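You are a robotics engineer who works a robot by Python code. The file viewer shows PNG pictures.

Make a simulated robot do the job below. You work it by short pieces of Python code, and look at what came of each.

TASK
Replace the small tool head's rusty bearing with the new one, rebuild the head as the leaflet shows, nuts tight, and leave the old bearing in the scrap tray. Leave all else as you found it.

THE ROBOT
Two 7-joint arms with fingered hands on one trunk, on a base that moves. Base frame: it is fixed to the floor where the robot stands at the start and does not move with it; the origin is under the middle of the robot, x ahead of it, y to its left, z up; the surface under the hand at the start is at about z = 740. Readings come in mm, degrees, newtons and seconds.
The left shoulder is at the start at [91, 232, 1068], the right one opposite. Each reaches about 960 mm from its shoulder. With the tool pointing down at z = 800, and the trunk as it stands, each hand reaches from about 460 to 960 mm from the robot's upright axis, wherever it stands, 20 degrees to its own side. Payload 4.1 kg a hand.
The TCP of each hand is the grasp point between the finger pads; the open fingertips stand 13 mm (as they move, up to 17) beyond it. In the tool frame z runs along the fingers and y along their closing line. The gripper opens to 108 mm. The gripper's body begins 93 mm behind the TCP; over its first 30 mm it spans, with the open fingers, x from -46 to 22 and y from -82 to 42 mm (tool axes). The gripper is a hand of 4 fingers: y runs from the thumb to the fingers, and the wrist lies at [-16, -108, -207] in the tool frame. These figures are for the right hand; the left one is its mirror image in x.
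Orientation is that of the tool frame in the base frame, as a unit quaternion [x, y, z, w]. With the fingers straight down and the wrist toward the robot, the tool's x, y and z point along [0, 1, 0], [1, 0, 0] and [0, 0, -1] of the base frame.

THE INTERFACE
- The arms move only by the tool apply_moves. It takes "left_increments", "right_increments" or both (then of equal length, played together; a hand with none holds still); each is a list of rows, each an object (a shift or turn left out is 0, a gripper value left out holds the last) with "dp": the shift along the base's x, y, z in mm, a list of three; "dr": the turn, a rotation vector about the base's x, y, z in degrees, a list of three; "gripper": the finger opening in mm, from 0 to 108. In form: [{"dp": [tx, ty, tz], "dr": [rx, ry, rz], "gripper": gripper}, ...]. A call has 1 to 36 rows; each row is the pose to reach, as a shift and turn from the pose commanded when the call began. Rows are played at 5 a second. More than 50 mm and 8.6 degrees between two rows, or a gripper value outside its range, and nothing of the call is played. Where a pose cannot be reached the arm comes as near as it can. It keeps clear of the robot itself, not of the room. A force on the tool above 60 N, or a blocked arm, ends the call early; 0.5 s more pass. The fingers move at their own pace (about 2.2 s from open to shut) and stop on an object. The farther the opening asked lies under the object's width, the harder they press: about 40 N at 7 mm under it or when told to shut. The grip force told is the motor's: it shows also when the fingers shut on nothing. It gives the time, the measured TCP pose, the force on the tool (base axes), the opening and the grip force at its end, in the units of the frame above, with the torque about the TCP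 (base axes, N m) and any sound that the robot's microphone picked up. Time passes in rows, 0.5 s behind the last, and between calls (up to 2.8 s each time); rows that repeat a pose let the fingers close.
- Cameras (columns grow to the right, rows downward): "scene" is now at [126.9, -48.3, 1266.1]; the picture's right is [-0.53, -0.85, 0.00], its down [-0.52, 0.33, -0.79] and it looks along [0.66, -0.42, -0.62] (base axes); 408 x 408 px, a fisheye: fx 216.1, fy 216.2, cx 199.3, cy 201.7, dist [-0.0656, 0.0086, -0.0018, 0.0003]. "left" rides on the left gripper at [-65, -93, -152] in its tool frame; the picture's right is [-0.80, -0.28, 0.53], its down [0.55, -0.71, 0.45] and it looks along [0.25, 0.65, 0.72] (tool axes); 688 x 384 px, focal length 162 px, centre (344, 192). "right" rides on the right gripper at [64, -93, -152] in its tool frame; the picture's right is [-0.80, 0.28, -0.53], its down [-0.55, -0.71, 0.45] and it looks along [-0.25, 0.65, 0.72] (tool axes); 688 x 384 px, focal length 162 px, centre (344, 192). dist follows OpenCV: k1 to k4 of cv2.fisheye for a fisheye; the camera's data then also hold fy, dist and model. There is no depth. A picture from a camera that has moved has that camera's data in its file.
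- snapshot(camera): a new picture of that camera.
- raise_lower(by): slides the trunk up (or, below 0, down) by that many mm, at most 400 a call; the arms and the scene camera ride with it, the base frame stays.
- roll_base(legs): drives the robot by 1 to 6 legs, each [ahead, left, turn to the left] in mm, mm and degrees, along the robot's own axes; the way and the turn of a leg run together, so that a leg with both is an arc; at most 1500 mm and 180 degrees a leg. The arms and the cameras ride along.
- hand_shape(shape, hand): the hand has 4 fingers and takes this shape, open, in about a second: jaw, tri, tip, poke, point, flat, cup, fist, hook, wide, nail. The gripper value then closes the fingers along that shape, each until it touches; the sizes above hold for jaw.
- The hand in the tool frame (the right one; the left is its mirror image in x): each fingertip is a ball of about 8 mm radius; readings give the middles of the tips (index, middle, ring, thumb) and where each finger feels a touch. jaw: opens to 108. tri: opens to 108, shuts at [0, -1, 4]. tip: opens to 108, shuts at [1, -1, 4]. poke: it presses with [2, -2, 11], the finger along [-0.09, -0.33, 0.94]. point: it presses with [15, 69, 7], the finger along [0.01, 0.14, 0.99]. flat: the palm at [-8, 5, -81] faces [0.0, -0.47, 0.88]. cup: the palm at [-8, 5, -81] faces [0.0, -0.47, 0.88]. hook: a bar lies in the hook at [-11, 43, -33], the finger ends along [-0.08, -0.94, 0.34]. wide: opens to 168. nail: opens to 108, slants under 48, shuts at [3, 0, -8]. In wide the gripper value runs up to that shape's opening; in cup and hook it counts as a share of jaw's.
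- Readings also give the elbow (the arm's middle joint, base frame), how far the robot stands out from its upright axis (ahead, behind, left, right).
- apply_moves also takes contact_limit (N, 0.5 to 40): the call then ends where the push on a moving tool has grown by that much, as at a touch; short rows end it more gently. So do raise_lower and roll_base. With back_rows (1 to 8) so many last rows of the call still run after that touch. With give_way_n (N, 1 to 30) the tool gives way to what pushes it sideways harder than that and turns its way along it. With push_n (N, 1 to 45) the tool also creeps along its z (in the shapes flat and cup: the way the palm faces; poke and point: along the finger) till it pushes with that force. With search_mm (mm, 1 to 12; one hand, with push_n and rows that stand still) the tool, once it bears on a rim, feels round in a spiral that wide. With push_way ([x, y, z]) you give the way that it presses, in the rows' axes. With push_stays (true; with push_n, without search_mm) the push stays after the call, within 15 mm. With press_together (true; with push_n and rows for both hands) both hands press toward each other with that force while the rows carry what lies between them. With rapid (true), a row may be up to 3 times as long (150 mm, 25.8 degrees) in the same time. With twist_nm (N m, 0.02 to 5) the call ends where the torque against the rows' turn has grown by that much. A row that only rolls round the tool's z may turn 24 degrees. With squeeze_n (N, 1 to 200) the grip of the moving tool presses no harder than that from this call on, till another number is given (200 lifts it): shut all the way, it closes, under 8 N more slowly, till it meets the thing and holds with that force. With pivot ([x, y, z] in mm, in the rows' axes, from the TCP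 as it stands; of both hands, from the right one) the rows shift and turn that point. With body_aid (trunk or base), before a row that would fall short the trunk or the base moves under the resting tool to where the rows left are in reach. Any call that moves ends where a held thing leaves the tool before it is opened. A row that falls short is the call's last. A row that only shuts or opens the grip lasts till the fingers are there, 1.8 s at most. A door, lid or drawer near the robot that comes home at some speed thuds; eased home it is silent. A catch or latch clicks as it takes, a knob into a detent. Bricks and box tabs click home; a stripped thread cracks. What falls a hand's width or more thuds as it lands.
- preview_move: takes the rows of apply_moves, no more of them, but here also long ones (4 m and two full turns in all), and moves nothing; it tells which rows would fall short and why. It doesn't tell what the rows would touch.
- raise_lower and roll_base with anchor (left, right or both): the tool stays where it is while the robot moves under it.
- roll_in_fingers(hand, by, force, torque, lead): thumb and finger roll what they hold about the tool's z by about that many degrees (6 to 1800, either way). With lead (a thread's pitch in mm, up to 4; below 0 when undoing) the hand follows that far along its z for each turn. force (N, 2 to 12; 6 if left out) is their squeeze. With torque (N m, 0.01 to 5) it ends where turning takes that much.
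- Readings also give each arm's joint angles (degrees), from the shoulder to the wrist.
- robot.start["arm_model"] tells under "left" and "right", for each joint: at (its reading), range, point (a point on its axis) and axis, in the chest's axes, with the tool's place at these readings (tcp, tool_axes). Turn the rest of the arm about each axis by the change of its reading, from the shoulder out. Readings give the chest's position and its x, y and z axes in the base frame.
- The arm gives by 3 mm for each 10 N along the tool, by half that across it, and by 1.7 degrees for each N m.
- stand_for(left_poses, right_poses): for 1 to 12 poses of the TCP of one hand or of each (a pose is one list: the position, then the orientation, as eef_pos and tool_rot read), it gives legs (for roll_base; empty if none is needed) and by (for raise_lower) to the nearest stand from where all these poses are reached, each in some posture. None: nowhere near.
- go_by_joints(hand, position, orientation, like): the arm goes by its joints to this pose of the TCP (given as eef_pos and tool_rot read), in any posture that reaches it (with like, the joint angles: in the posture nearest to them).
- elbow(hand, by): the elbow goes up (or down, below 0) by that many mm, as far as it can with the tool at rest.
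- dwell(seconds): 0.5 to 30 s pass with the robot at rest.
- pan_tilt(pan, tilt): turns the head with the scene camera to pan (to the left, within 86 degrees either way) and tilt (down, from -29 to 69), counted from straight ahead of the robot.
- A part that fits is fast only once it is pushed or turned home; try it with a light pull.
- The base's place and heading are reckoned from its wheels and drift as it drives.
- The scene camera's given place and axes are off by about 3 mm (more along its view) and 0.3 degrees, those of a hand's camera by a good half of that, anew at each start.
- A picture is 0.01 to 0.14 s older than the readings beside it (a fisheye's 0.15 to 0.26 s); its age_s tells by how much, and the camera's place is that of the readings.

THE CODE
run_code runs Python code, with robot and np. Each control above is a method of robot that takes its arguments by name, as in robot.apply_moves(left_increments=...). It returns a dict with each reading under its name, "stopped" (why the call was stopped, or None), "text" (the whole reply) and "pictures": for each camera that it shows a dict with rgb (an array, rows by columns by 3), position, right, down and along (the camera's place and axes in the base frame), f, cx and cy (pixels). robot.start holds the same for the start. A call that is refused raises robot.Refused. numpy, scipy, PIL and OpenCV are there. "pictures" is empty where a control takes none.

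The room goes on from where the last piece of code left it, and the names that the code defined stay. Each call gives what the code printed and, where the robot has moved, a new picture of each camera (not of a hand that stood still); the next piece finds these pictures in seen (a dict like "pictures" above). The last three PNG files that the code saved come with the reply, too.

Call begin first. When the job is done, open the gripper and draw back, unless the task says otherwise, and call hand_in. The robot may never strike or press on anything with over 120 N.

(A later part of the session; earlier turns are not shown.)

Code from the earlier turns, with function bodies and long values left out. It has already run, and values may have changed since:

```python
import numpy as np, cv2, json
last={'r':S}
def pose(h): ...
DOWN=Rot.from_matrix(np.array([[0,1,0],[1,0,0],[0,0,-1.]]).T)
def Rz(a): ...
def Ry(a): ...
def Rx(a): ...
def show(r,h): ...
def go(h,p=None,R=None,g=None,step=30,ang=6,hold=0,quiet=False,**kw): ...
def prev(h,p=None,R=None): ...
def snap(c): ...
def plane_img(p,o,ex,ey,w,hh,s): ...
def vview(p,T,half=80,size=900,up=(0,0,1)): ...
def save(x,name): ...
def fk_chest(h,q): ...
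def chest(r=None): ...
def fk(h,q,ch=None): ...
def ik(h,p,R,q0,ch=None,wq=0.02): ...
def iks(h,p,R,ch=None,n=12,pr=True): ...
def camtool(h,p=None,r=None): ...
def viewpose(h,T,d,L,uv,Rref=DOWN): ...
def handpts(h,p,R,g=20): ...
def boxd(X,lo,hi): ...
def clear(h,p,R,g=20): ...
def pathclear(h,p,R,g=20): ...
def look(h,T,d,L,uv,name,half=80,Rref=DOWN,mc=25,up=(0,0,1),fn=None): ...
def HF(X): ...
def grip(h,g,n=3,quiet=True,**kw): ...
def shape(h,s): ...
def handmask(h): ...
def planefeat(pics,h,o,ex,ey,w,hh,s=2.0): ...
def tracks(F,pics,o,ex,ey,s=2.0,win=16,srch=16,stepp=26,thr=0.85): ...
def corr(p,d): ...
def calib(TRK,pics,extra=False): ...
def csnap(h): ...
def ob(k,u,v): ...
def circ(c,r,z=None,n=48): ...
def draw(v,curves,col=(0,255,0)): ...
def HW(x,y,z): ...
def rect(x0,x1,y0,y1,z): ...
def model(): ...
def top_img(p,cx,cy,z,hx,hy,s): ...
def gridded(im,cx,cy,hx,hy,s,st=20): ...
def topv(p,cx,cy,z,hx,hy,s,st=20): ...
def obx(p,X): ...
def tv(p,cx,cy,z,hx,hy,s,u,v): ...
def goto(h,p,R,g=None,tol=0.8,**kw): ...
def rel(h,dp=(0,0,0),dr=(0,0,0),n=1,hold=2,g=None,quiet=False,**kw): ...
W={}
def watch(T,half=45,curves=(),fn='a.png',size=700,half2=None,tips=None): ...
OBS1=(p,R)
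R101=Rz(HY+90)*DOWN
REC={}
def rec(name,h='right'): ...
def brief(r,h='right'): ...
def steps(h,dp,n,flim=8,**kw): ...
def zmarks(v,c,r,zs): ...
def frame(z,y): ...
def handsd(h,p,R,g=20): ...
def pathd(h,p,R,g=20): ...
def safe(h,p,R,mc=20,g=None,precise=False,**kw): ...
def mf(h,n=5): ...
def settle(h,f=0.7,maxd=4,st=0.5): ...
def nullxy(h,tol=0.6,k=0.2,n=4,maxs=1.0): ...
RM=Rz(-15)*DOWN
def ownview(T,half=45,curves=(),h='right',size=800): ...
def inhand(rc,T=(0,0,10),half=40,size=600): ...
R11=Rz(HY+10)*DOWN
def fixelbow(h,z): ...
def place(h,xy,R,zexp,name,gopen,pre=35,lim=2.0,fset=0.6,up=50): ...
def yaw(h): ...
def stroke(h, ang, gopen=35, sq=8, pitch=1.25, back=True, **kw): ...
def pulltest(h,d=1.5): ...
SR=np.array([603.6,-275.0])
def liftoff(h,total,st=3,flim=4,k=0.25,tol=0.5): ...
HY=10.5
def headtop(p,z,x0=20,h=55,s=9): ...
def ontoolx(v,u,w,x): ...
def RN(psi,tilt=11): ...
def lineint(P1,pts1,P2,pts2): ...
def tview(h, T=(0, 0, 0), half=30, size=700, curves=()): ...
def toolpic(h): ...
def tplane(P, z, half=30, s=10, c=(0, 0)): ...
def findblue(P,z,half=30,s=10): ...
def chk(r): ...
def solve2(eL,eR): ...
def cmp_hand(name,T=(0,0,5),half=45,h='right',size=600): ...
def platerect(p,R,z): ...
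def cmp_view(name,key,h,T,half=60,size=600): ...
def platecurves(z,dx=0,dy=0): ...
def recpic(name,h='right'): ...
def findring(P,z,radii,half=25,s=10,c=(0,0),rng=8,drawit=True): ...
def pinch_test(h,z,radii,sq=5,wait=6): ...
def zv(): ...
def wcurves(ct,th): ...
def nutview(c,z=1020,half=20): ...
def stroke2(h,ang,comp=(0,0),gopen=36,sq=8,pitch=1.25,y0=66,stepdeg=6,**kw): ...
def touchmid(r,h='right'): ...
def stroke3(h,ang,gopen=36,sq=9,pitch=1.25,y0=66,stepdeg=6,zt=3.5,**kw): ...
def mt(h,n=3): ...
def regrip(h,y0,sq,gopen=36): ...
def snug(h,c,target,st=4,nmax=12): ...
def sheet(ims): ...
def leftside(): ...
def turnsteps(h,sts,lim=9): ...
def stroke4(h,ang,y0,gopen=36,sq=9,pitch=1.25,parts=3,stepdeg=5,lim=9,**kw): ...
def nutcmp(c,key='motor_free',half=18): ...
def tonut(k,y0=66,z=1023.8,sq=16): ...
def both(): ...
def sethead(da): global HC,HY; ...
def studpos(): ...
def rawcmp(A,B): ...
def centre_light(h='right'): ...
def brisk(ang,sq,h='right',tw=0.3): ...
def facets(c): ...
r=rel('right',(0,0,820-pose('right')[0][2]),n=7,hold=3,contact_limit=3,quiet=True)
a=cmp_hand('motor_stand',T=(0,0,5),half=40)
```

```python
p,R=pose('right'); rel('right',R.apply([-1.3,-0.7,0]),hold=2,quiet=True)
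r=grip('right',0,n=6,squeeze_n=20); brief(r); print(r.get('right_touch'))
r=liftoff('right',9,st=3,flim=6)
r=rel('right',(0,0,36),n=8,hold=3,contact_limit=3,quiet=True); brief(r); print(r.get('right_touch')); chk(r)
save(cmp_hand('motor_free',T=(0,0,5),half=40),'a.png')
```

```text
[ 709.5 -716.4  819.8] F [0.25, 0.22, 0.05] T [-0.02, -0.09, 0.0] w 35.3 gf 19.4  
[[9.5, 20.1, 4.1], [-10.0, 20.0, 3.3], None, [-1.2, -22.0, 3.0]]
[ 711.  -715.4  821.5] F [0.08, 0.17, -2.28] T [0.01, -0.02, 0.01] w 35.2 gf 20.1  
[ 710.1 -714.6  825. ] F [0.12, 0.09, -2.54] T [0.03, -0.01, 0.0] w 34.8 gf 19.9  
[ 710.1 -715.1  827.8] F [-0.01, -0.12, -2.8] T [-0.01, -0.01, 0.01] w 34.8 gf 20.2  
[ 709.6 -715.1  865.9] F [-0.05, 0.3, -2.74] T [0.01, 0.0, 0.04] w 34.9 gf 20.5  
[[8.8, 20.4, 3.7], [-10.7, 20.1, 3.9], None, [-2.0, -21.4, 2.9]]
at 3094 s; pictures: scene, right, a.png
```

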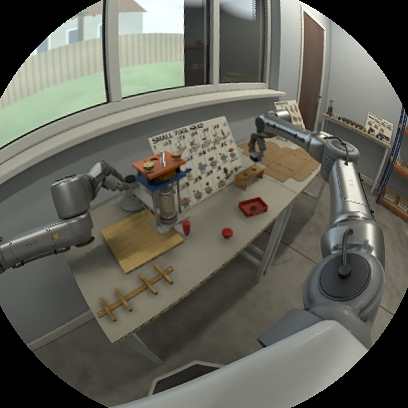

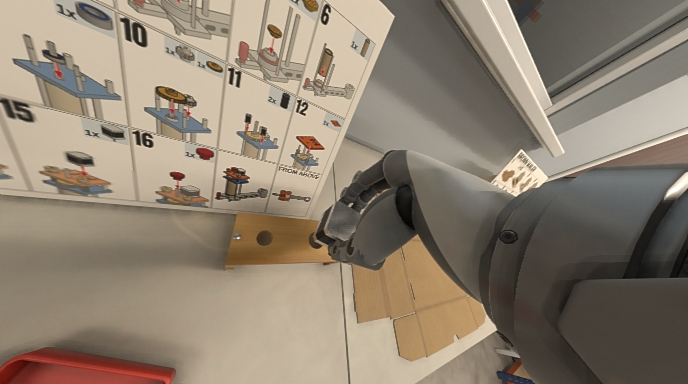

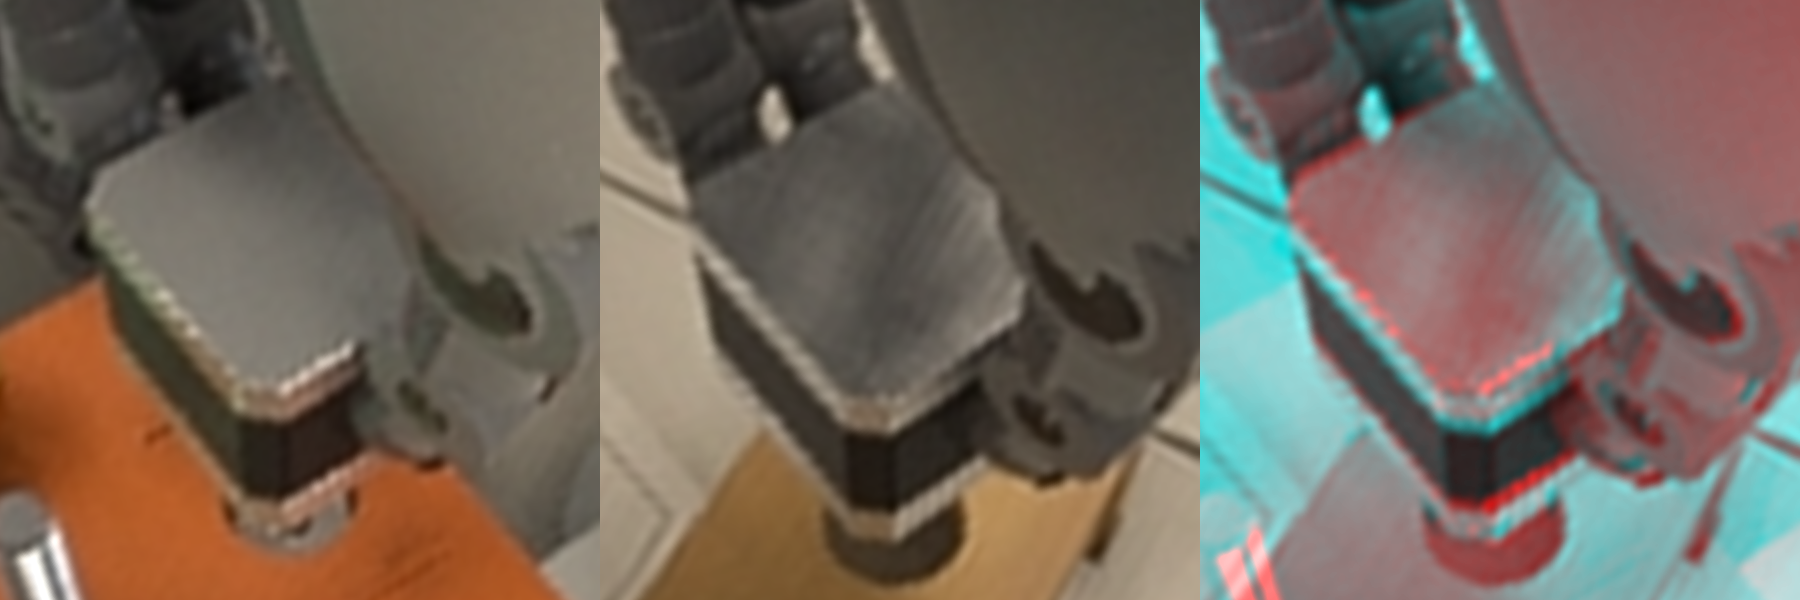

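```python
chk(rel('right',(0,0,50),n=3,hold=0,quiet=True))
chk(safe('right',[630,-560,1030],R11,mc=15))
chk(safe('right',[630,-390,1125],R101,mc=15))
chk(safe('right',[640,-225.5,1120],R101,mc=10))
goto('right',[640,-225.5,1062],R101)
MH=HW(46,0,1006)
watch([MH[0],MH[1],1025],half=42,curves=[circ(MH,11.75)])
print(MH,last['r'].get('right_touch'))
```

```text
right pos [ 628.6 -558.6 1029.8] rv [-0.4  0.1 20.5] F [0.7, -0.3, -3.8] T [-0.01, -0.03, 0.01] w 34.9 gf 20.4 stop None t 3096.9
    right_touch: [[9.0, 19.9, 4.1], [-10.1, 20.6, 4.0], -, [-1.8, -22.0, 1.9]] | right joints allow a turn about the tool's z of: [180.0, -70.0]
right pos [ 631.3 -391.5 1124.4] rv [  0.4  -0.2 101.2] F [0.4, 0.0, -2.6] T [0.0, -0.05, 0.0] w 35.1 gf 19.9 stop None t 3101.2
    right_touch: [[9.2, 18.7, 3.7], [-10.0, 20.2, 4.1], -, [-1.9, -22.1, 2.6]] | right joints allow a turn about the tool's z of: [240.0, 0.0]
right pos [ 639.2 -224.1 1120.5] rv [ -0.3   0.1 100.7] F [-0.1, 0.3, -2.9] T [0.03, 0.0, 0.0] w 35.1 gf 19.6 stop None t 3103.1
    right_touch: [[9.9, 18.4, 3.6], [-9.6, 20.8, 4.1], -, [-1.9, -22.3, 2.6]] | right joints allow a turn about the tool's z of: [240.0, -30.0]
right pos [ 639.5 -226.1 1062.1] rv [ -0.1   0.3 100.7] F [-0.8, -0.1, -1.8] T [0.0, -0.03, 0.0] w 33.9 gf 19.9 stop None t 3105.7
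    left_mean force: [0.18, -0.14, 0.25] | right_mean force: [-0.17, 0.38, -2.7] | right_touch: [[10.5, 18.7, 3.5], [-8.5, 19.7, 3.8], -, [-1.8, -22.7, 3.0]] | right joints allow a turn about the tool's z of: [250.0, -50.0]
[ 641.1 -224.2 1006. ] [[10.5, 18.7, 3.5], [-8.5, 19.7, 3.8], None, [-1.8, -22.7, 3.0]]
at 3106 s; pictures: scene, right, a.png
```

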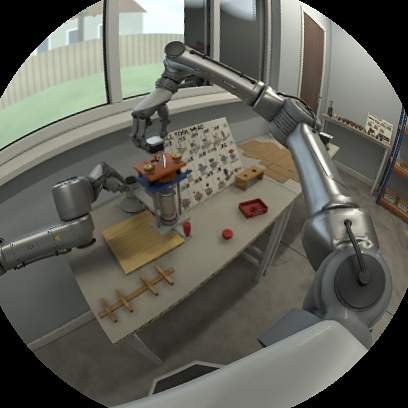

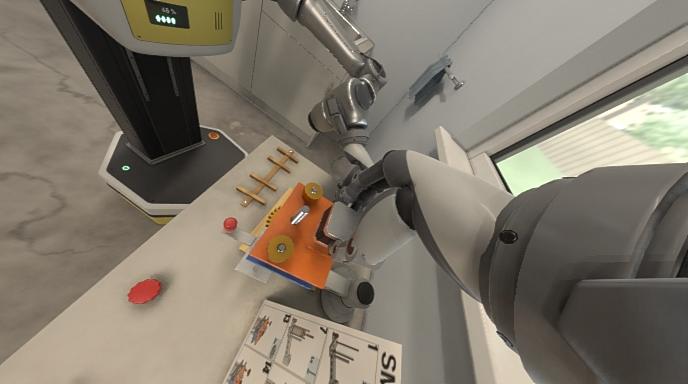

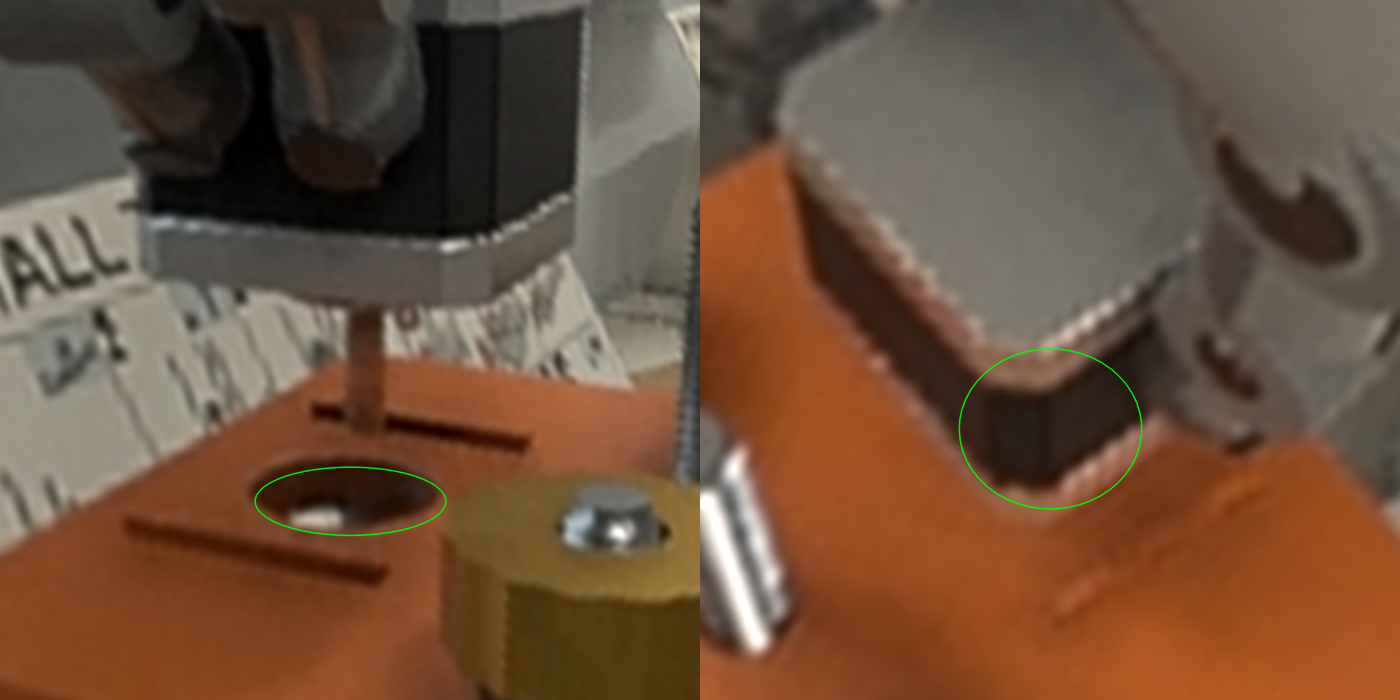

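```python
r=chk(rel('right',(0.3,2.8,-8),n=3,hold=3,quiet=True)); brief(r)
def motorcurves(c,zb,yawd=0):
    o=np.array([(21,16.5),(16.5,21),(-16.5,21),(-21,16.5),(-21,-16.5),(-16.5,-21),(16.5,-21),(21,-16.5),(21,16.5)],float)
    Q=Rz(HY+yawd); out=[]
    for z in (zb,zb+38): out.append(Q.apply(np.c_[o,0*o[:,0]])+[c[0],c[1],z])
    for q in o[:-1]: out.append(np.array([Q.apply([*q,0])+[c[0],c[1],zb],Q.apply([*q,0])+[c[0],c[1],zb+38]]))
    out.append(circ([c[0],c[1],zb-20],2.5)); return out
ribs=[np.array([HW(30.5,s*23.8,1007.5),HW(63,s*23.8,1007.5)]) for s in (1,-1)]
zb=pose('right')[0][2]-26.5
watch([MH[0],MH[1],1028],half=45,curves=[circ(MH,11.75)]+ribs+motorcurves(MH,zb))
```

```text
[ 641.3 -222.4 1055.7] F [0.01, 0.2, -2.63] T [0.02, 0.01, -0.03] w 34.6 gf 19.9
at 3107 s; pictures: scene, right, a.png
```

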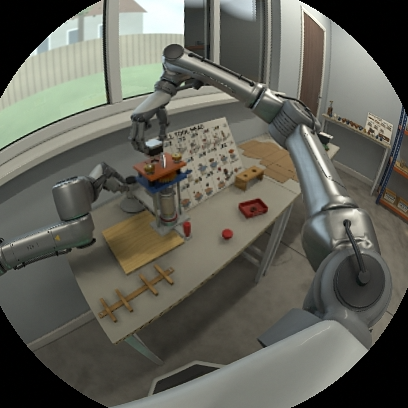

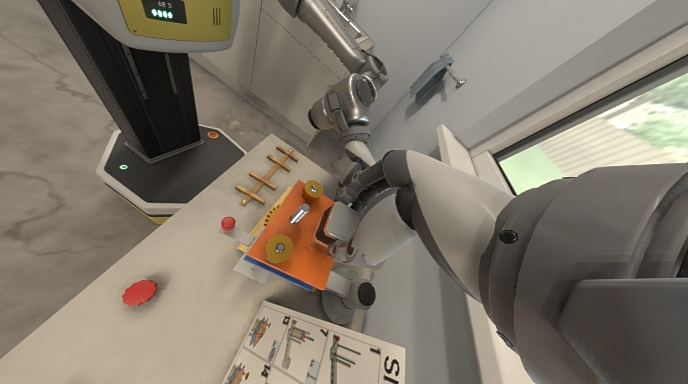

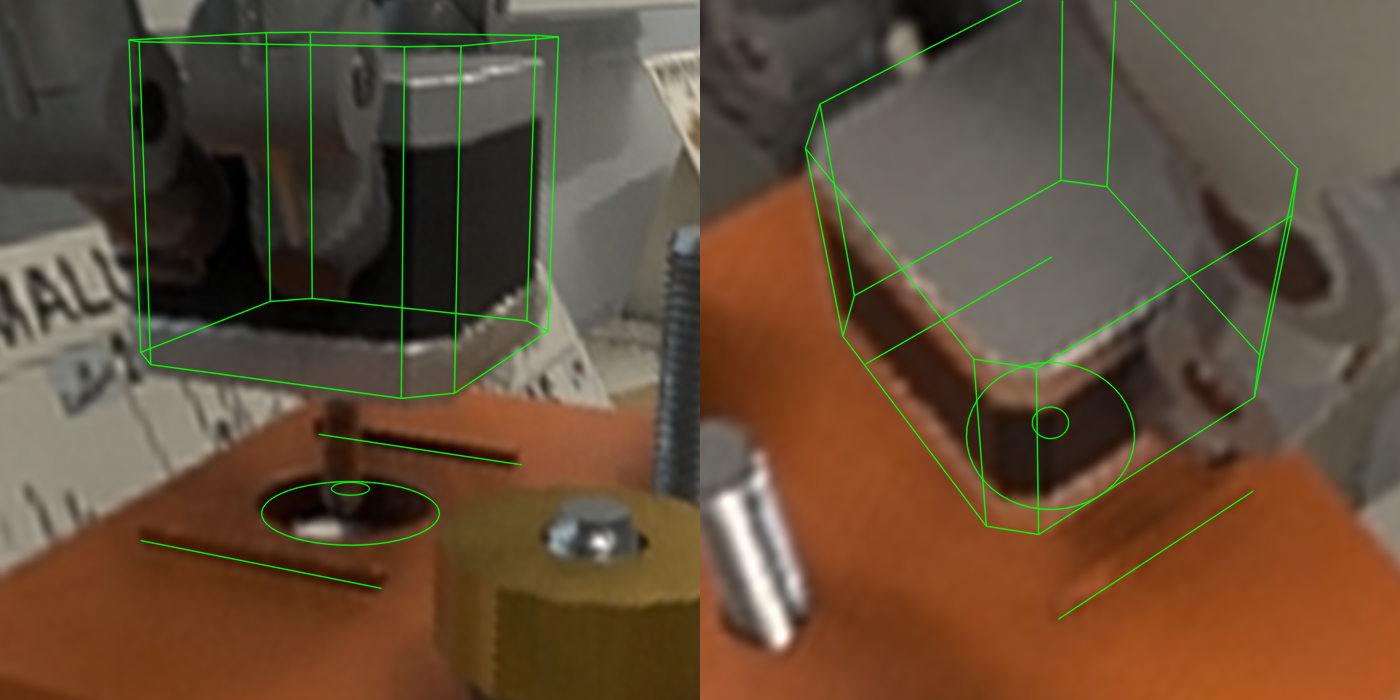

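```python
P=W['right']; zt=pose('right')[0][2]+11.3
def htop(P,z,x0=35,y0=-15,h=60,s=7):
    o=HW(x0+h,y0+h,z); ex=Rz(HY).apply([0,-1,0]); ey=Rz(HY).apply([-1,0,0]); im=plane_img(P,o,ex,ey,2*h,2*h,s).copy()
    def px(x,y): return (int(round((y0+h-y)*s)),int(round((x0+h-x)*s)))
    return im,px
a,px=htop(P,1006.0)
cv2.rectangle(a,px(72.3,58),px(-23.5,-58),(0,255,0),1); cv2.circle(a,px(0.5,0),40,(0,255,0),1); cv2.circle(a,px(0.5,-44),77,(0,255,0),1)
for s_ in (1,-1): cv2.rectangle(a,px(63,s_*22.5),px(31,s_*25.3),(0,255,0),1)
b,px=htop(P,zt)
cv2.rectangle(b,px(67,21),px(25,-21),(0,255,0),1)
save(np.hstack([a,b]),'a.png'); print(HF(P['position']) if callable(HF) else '')
```

```text
[ -18.7  -92.  1207.5]
at 3107 s; pictures: a.png
```

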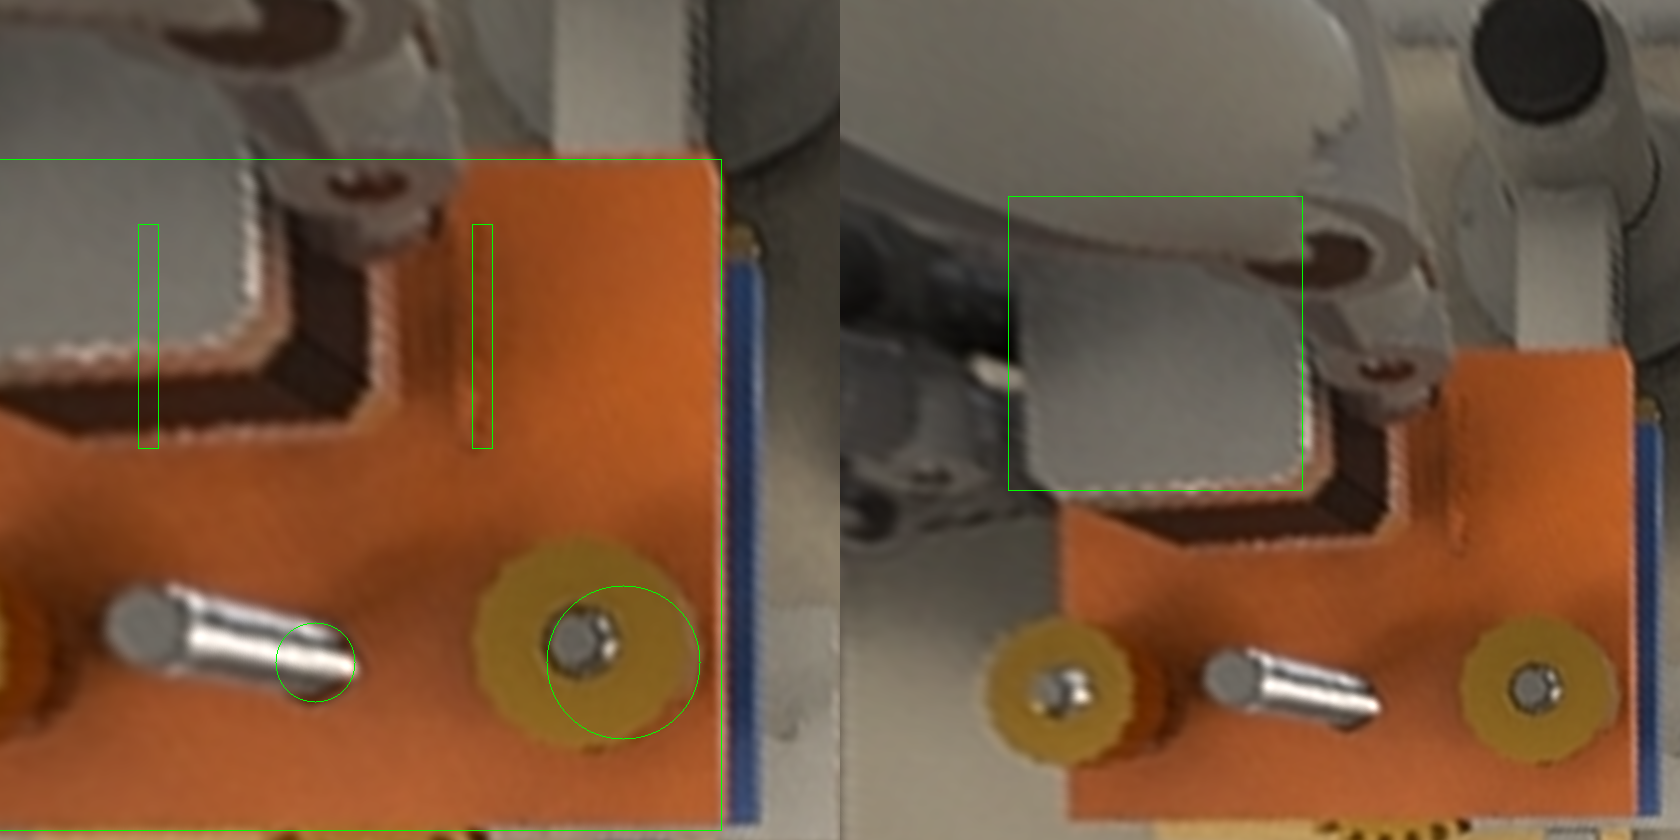

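```python
p,R=pose('right')
r=chk(rel('right',Rz(HY).apply([-0.8,-1.2,0]),(0,0,-3),n=2,hold=3,quiet=True,pivot=R.apply([-0.4,-1.7,0]).tolist())); brief(r)
r=rel('right',(0,0,-7),n=4,hold=3,contact_limit=2,quiet=True); brief(r)
watch([MH[0],MH[1],1018],half=32,half2=45)
zt=pose('right')[0][2]+7.5; P=W['right']
a,px=htop(P,1006.0)
cv2.rectangle(a,px(72.3,58),px(-23.5,-58),(0,255,0),1); cv2.circle(a,px(0.5,0),40,(0,255,0),1)
for s_ in (1,-1): cv2.rectangle(a,px(63,s_*22.5),px(31,s_*25.3),(0,255,0),1)
b,px=htop(P,zt); cv2.rectangle(b,px(66.4,20),px(24.4,-22),(0,255,0),1)
save(np.hstack([a,b]),'b.png')
```

```text
[ 640.7 -224.5 1052.9] F [0.01, 0.04, -2.42] T [0.0, -0.01, 0.03] w 34.5 gf 19.4  
[ 639.6 -222.8 1047.7] F [0.19, -0.11, -2.72] T [0.01, 0.0, -0.01] w 33.8 gf 19.9
at 3111 s; pictures: scene, right, a.png, b.png
```

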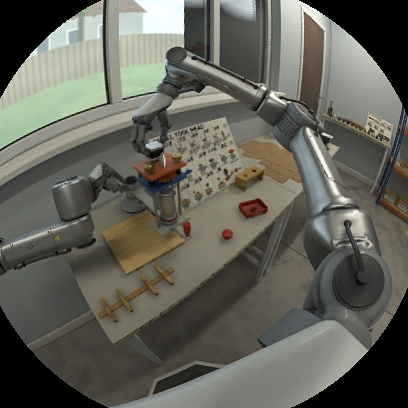

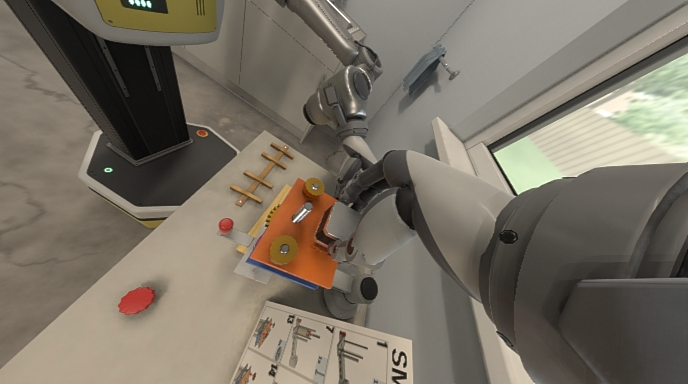

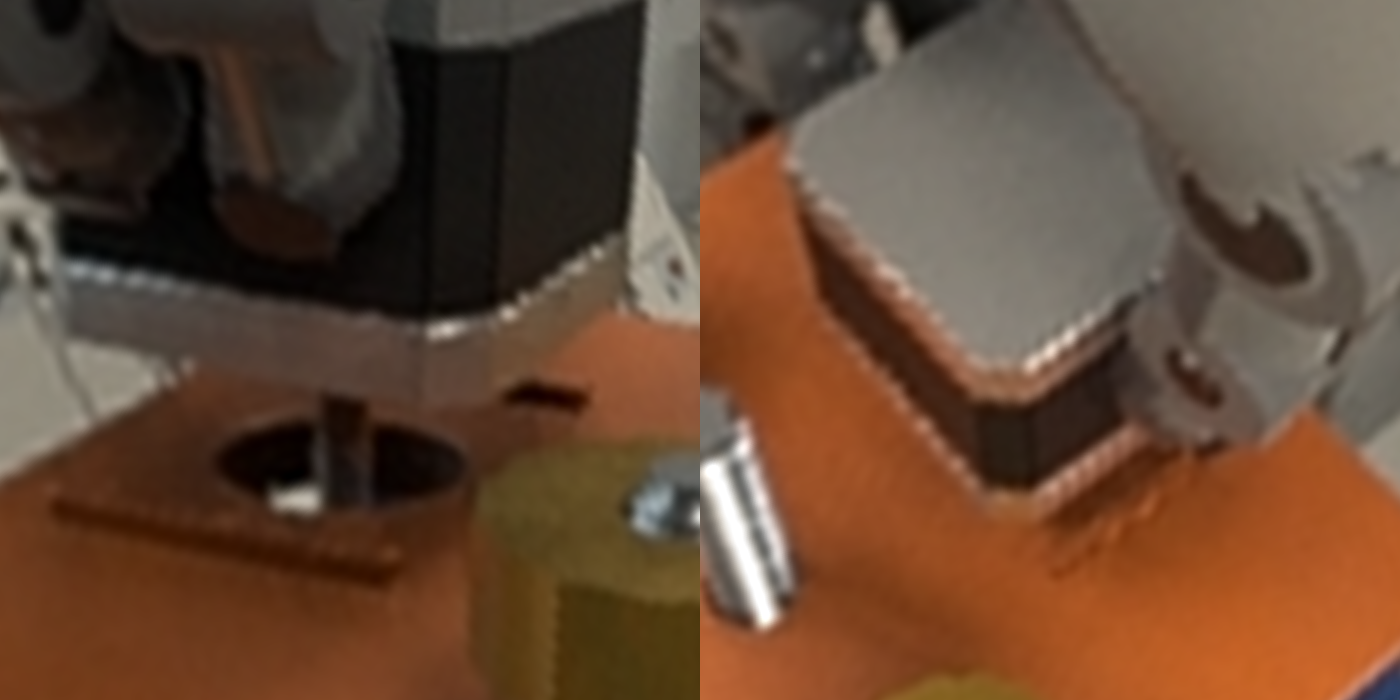

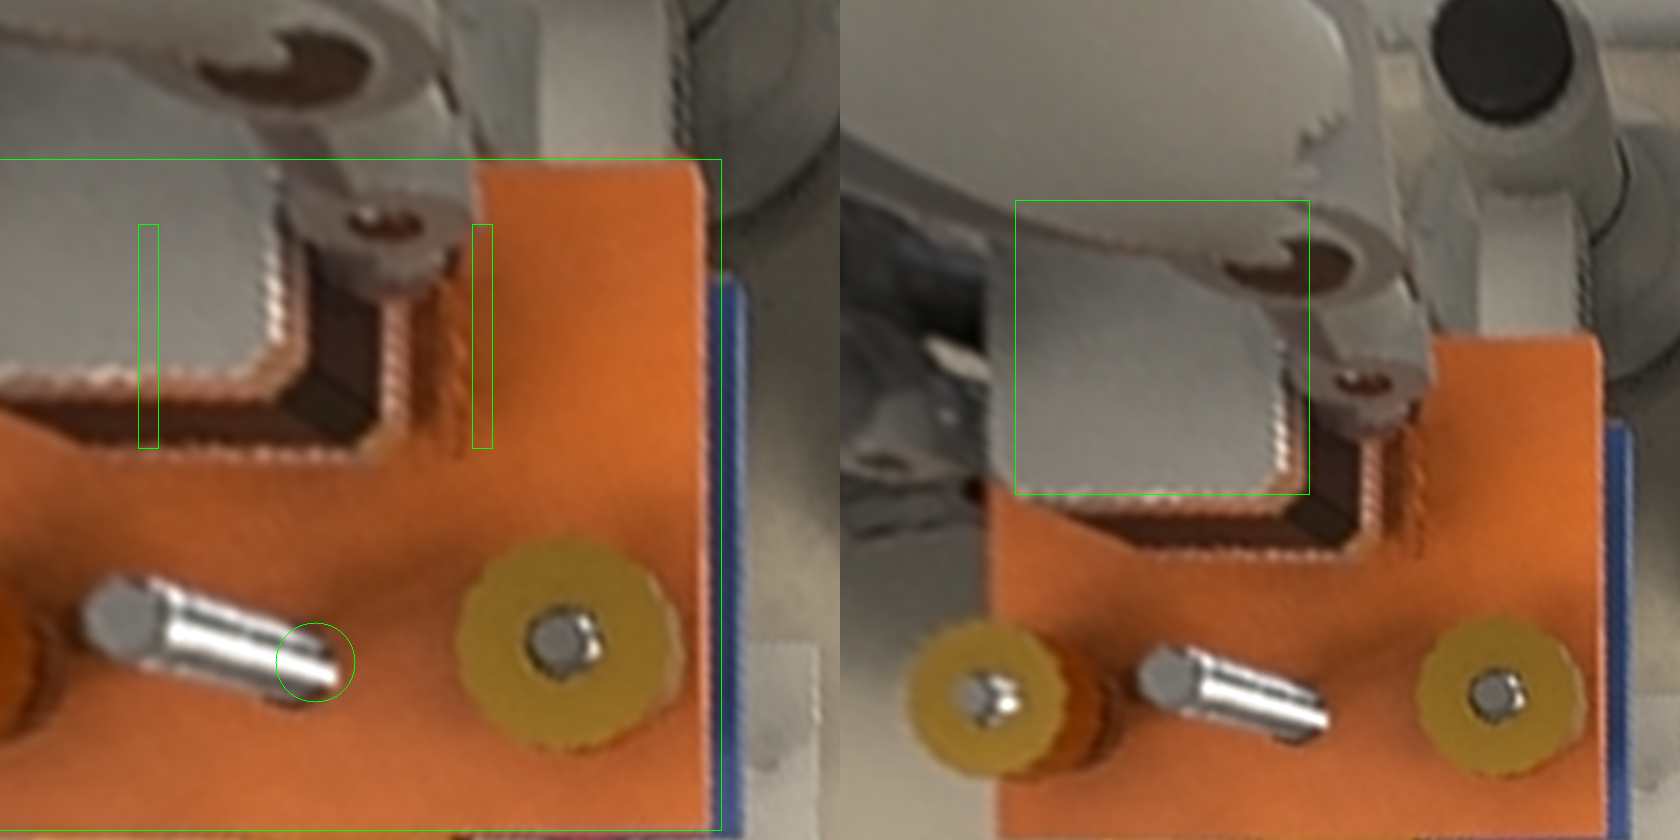

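```python
import inspect
print(REC.keys())
print(pose('right'),pose('left'))
```

```text
dict_keys(['knob_seat', 'knob_free', 'knob_table', 'motor_seat', 'motor_mid', 'motor_free', 'motor_stand', 'nutR_seat', 'nutR_table', 'nutL_seat', 'nutL_free', 'nutL_table', 'washL_seat', 'washL_free', 'washL_table', 'washR_seat', 'washR_free', 'washR_table', 'plate_seat', 'plate_16', 'plate_32', 'plate_free', 'plate_rack', 'gear_seat', 'gear_16', 'gear_46', 'gear_free', 'gear_stand', 'gear_stand_open', 'brg_seat', 'brg_free'])
(array([ 639.6, -222.8, 1047.7]), Rotation.from_matrix(array([[-1. , -0.1,  0. ],
                            [-0.1,  1. ,  0. ],
                            [-0. , -0. , -1. ]]))) (array([ 668.3, -129.4,  948.5]), Rotation.from_matrix(array([[ 0.2,  1. ,  0.2],
                            [ 0.8,  0. , -0.6],
                            [-0.6,  0.3, -0.7]])))
at 3111 s; pictures: none, as the robot has not moved
```

```python
print(REC['motor_seat'].keys()); print({k:v for k,v in REC['motor_seat'].items() if k in('p','pos','R','w','g')})
watch(HW(46,0,1010),45,half2=55)
save(cmp_hand('motor_seat',T=(0,0,20),half=60),'b.png')
```

```text
dict_keys(['p', 'R', 'own', 'oth', 'r'])
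{'p': array([ 640.1, -225.6, 1031. ]), 'R': Rotation.from_matrix(array([[-1. , -0.2,  0. ],
                            [-0.2,  1. ,  0. ],
                            [-0. , -0. , -1. ]]))}
at 3111 s; pictures: a.png, b.png
```

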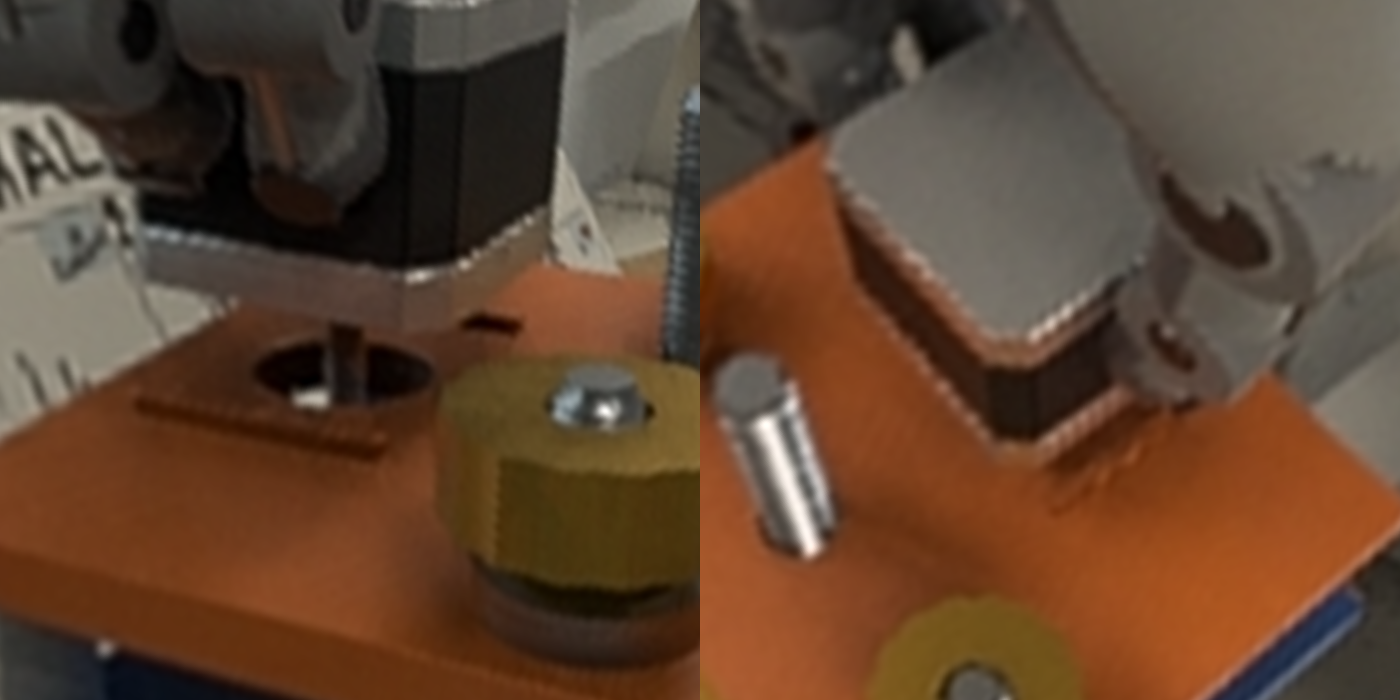

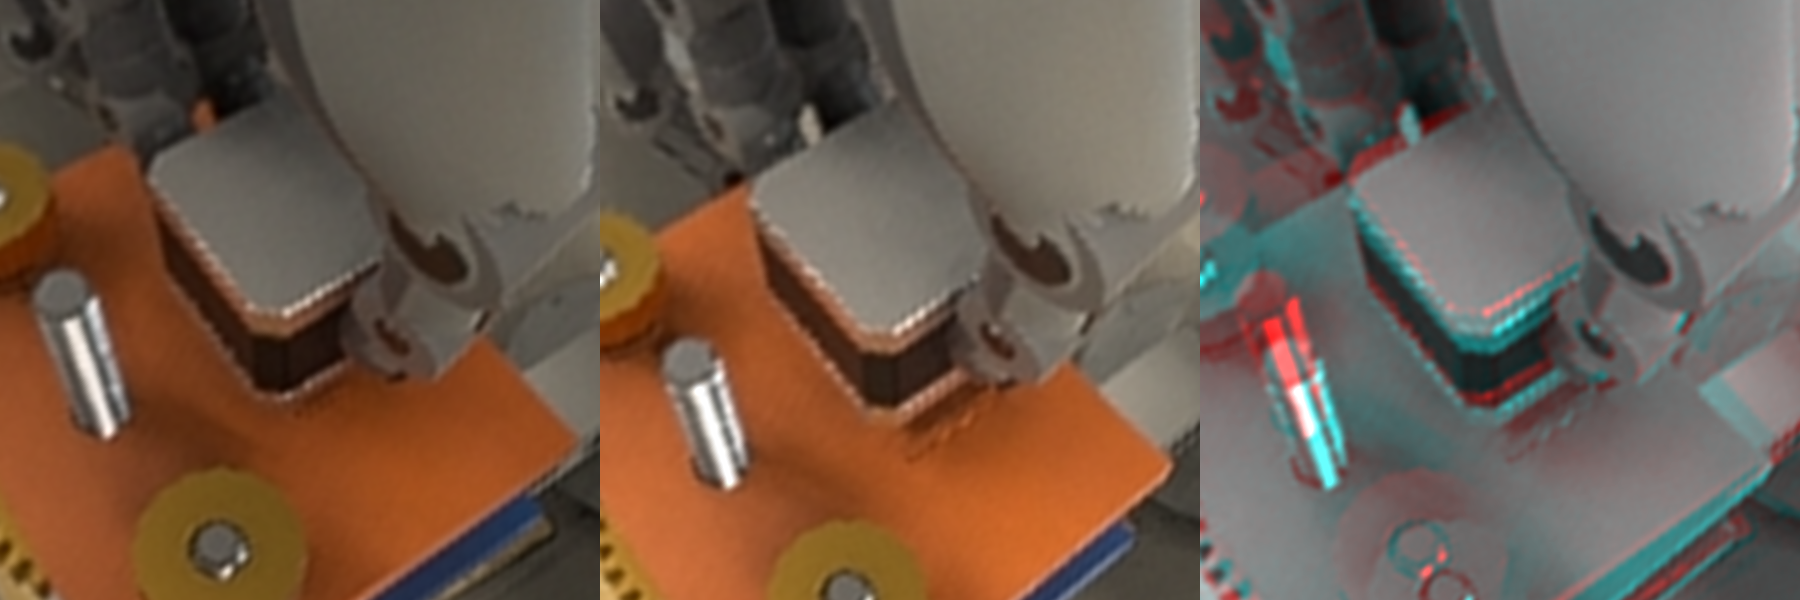

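```python
d=Rz(HY).apply([-0.3,-0.8,0])
r=rel('right',d,hold=3,quiet=True); brief(r)
for i in range(8):
    r=rel('right',(0,0,-1),hold=3,quiet=True); brief(r)
    F=np.array(r['right_mean force'])
    if r['stopped'] or F[2]>-1.5 or np.hypot(F[0],F[1])>1.5: break
watch(HW(46,0,1008),40,half2=50)
```

```text
[ 639.9 -225.9 1047.5] F [-0.02, 0.06, -2.26] T [-0.01, -0.01, 0.01] w 34.2 gf 19.8  
[ 641.6 -224.3 1045.7] F [0.12, -0.11, -2.44] T [-0.01, 0.02, 0.02] w 34.2 gf 20.3  
[ 640.  -223.6 1044.6] F [0.01, 0.22, -2.59] T [0.01, 0.0, 0.0] w 34.2 gf 20.1  
[ 641.8 -223.7 1042.8] F [-0.06, -0.12, -2.33] T [0.0, -0.01, 0.02] w 34.3 gf 20.3  
[ 639.8 -224.2 1042.1] F [0.04, 0.12, -2.78] T [0.02, 0.0, 0.02] w 34.3 gf 19.9  
[ 641.6 -223.5 1041.9] F [-0.14, 0.21, -2.25] T [0.0, -0.02, 0.03] w 34.3 gf 19.4  
[ 640.4 -223.8 1040.6] F [-0.24, 0.12, -2.51] T [0.02, -0.01, -0.01] w 34.3 gf 19.6  
[ 639.  -225.3 1039.2] F [0.03, 0.16, -2.46] T [0.0, 0.01, 0.01] w 34.0 gf 20.2  
[ 640.8 -225.2 1038.9] F [-0.01, 0.36, -2.93] T [0.0, 0.0, 0.02] w 34.0 gf 19.9
at 3123 s; pictures: scene, right, a.png
```

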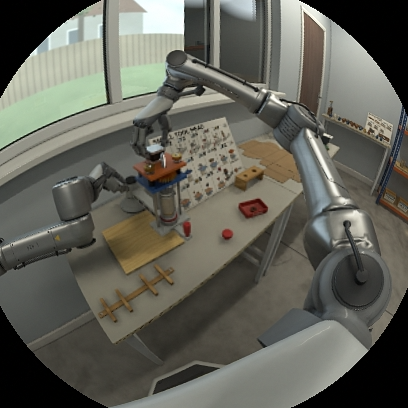

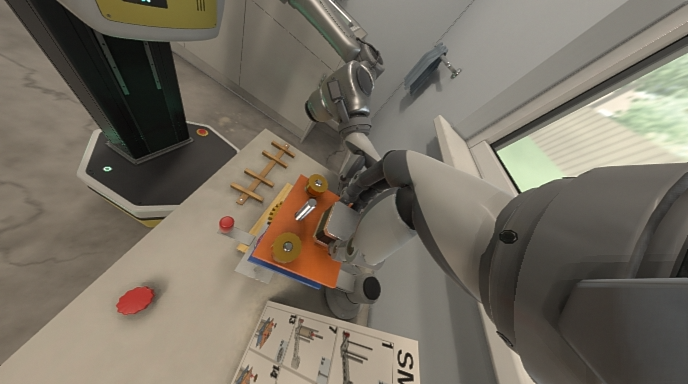

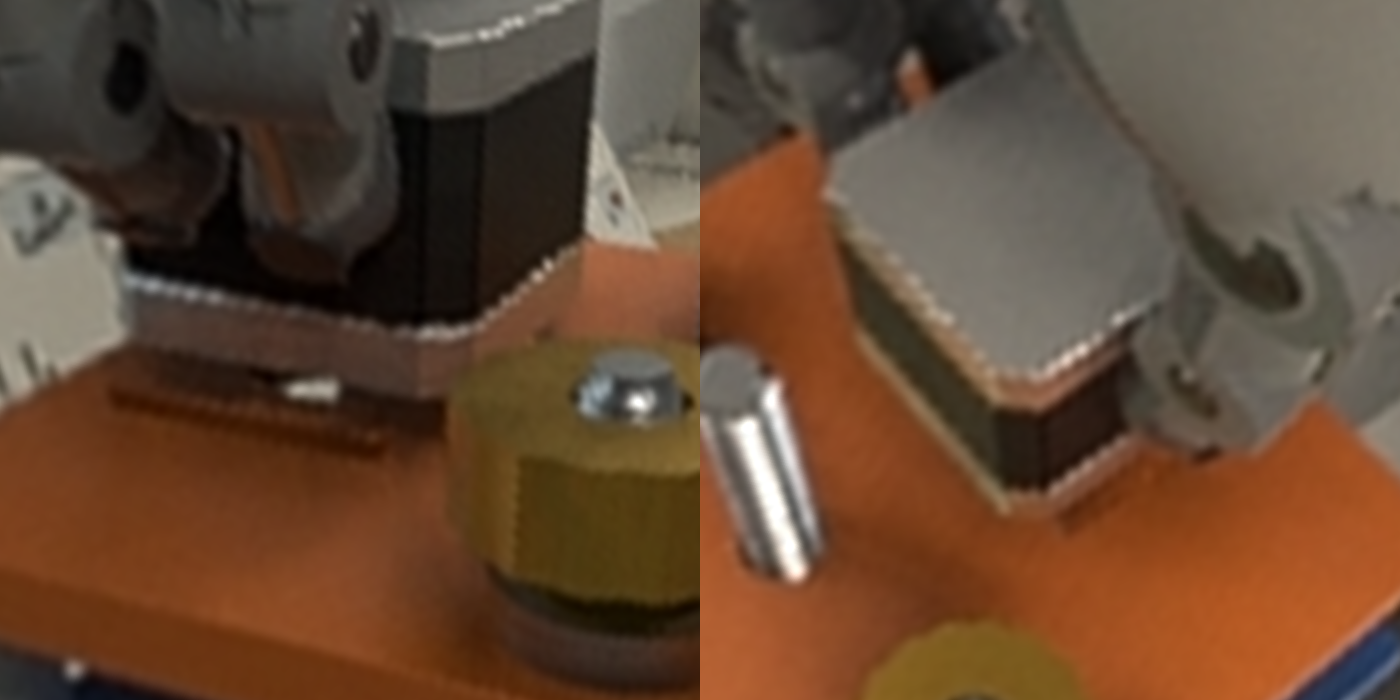

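```python
for i in range(9):
    r=rel('right',(0,0,-1),hold=3,quiet=True); brief(r)
    F=np.array(r['right_mean force'])
    if r['stopped'] or F[2]>-1.3 or np.hypot(F[0],F[1])>1.5: break
watch(HW(46,0,1008),40,half2=50)
save(cmp_hand('motor_seat',T=(0,0,20),half=60),'b.png')
```

```text
[ 639.6 -224.8 1038.3] F [-0.3, 0.2, -2.55] T [0.01, 0.02, -0.02] w 33.8 gf 20.0  
[ 640.1 -224.3 1036.3] F [-0.1, 1.11, -1.01] T [0.02, 0.07, 0.0] w 31.9 gf 20.1
at 3125 s; pictures: scene, a.png, b.png
```

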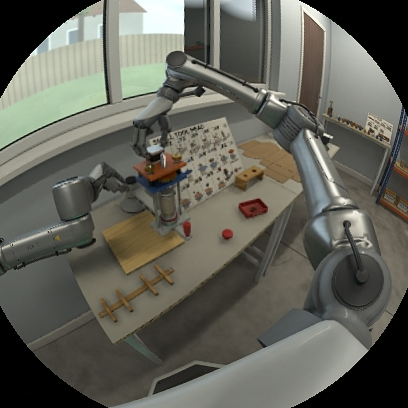

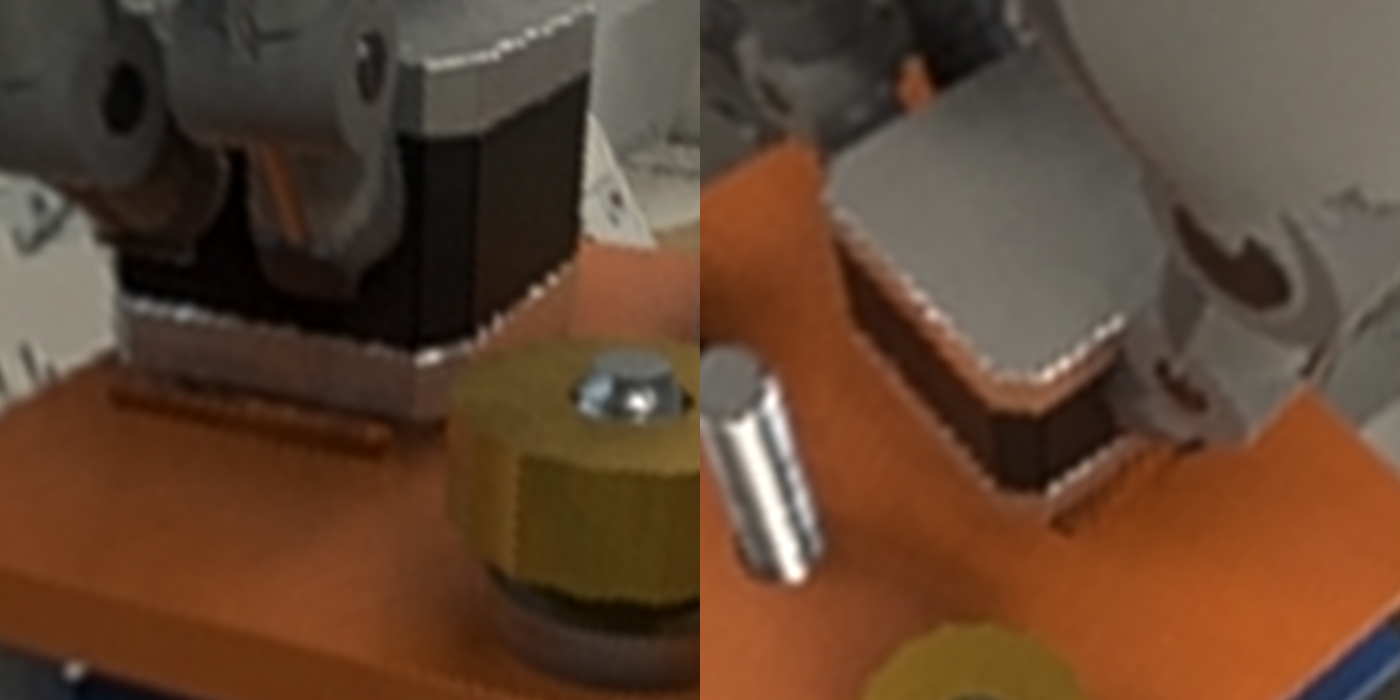

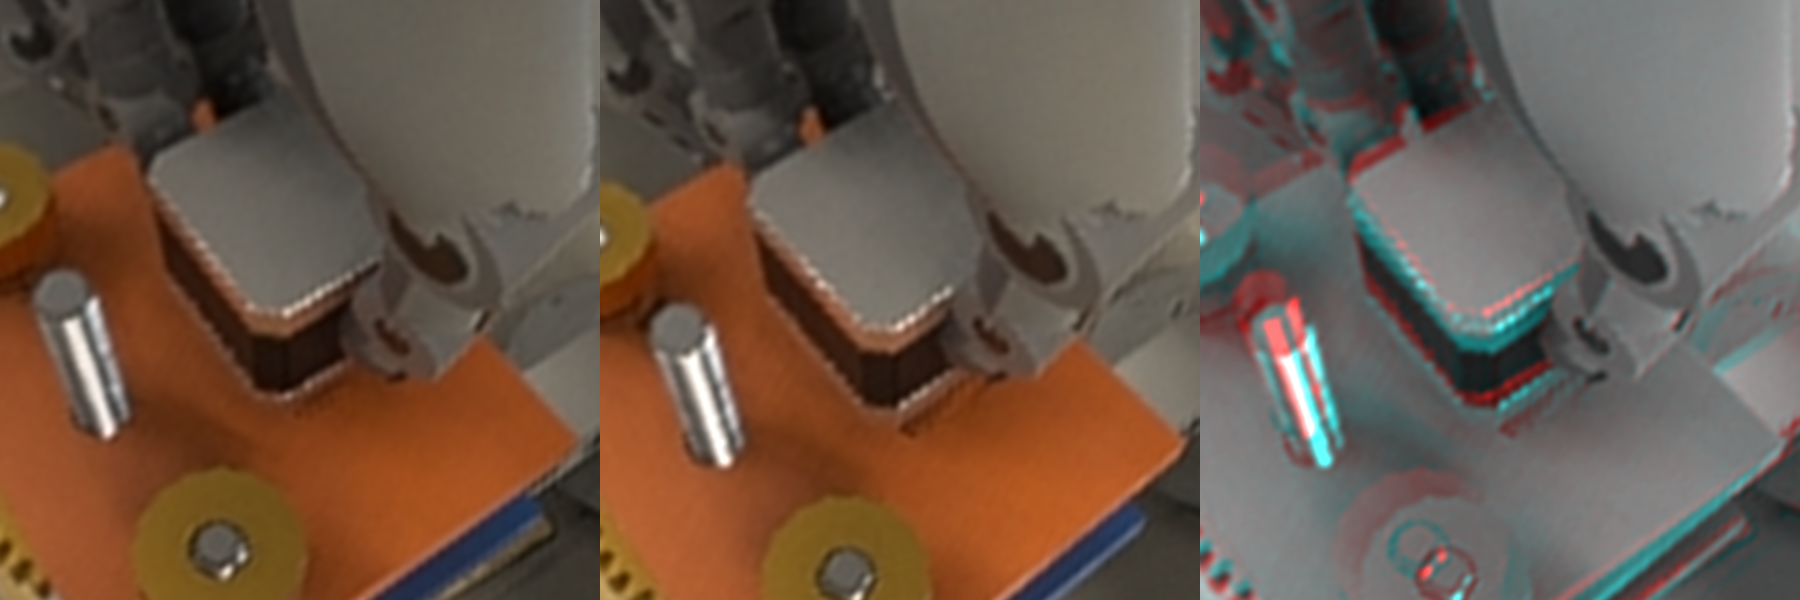

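```python
print(REC['motor_seat']['oth']['position'], W['left']['position'])
save(cmp_view('motor_seat','oth','left',HW(46,0,1015),half=42),'b.png')
print(mf('right',8)); print(last['r']['right_fingertips'], last['r']['right_wrist_torque']); print(REC['motor_seat']['r']['right_fingertips'])
```

```text
[ 532.1  -78.8 1071.9] [ 536.1  -82.5 1073. ]
[-0.9  1.6 -0.1]
[[10.1, 22.7, 5.2], [-9.8, 24.3, 4.1], [-27.5, -5.4, -71.1], [-1.4, -25.2, 3.1]] [0.03, 0.04, 0.01]
[[9.7, 26.3, 3.7], [-8.6, 27.4, 4.6], [-27.4, -4.3, -70.8], [-1.7, -25.0, 2.1]]
at 3127 s; pictures: scene, b.png
```

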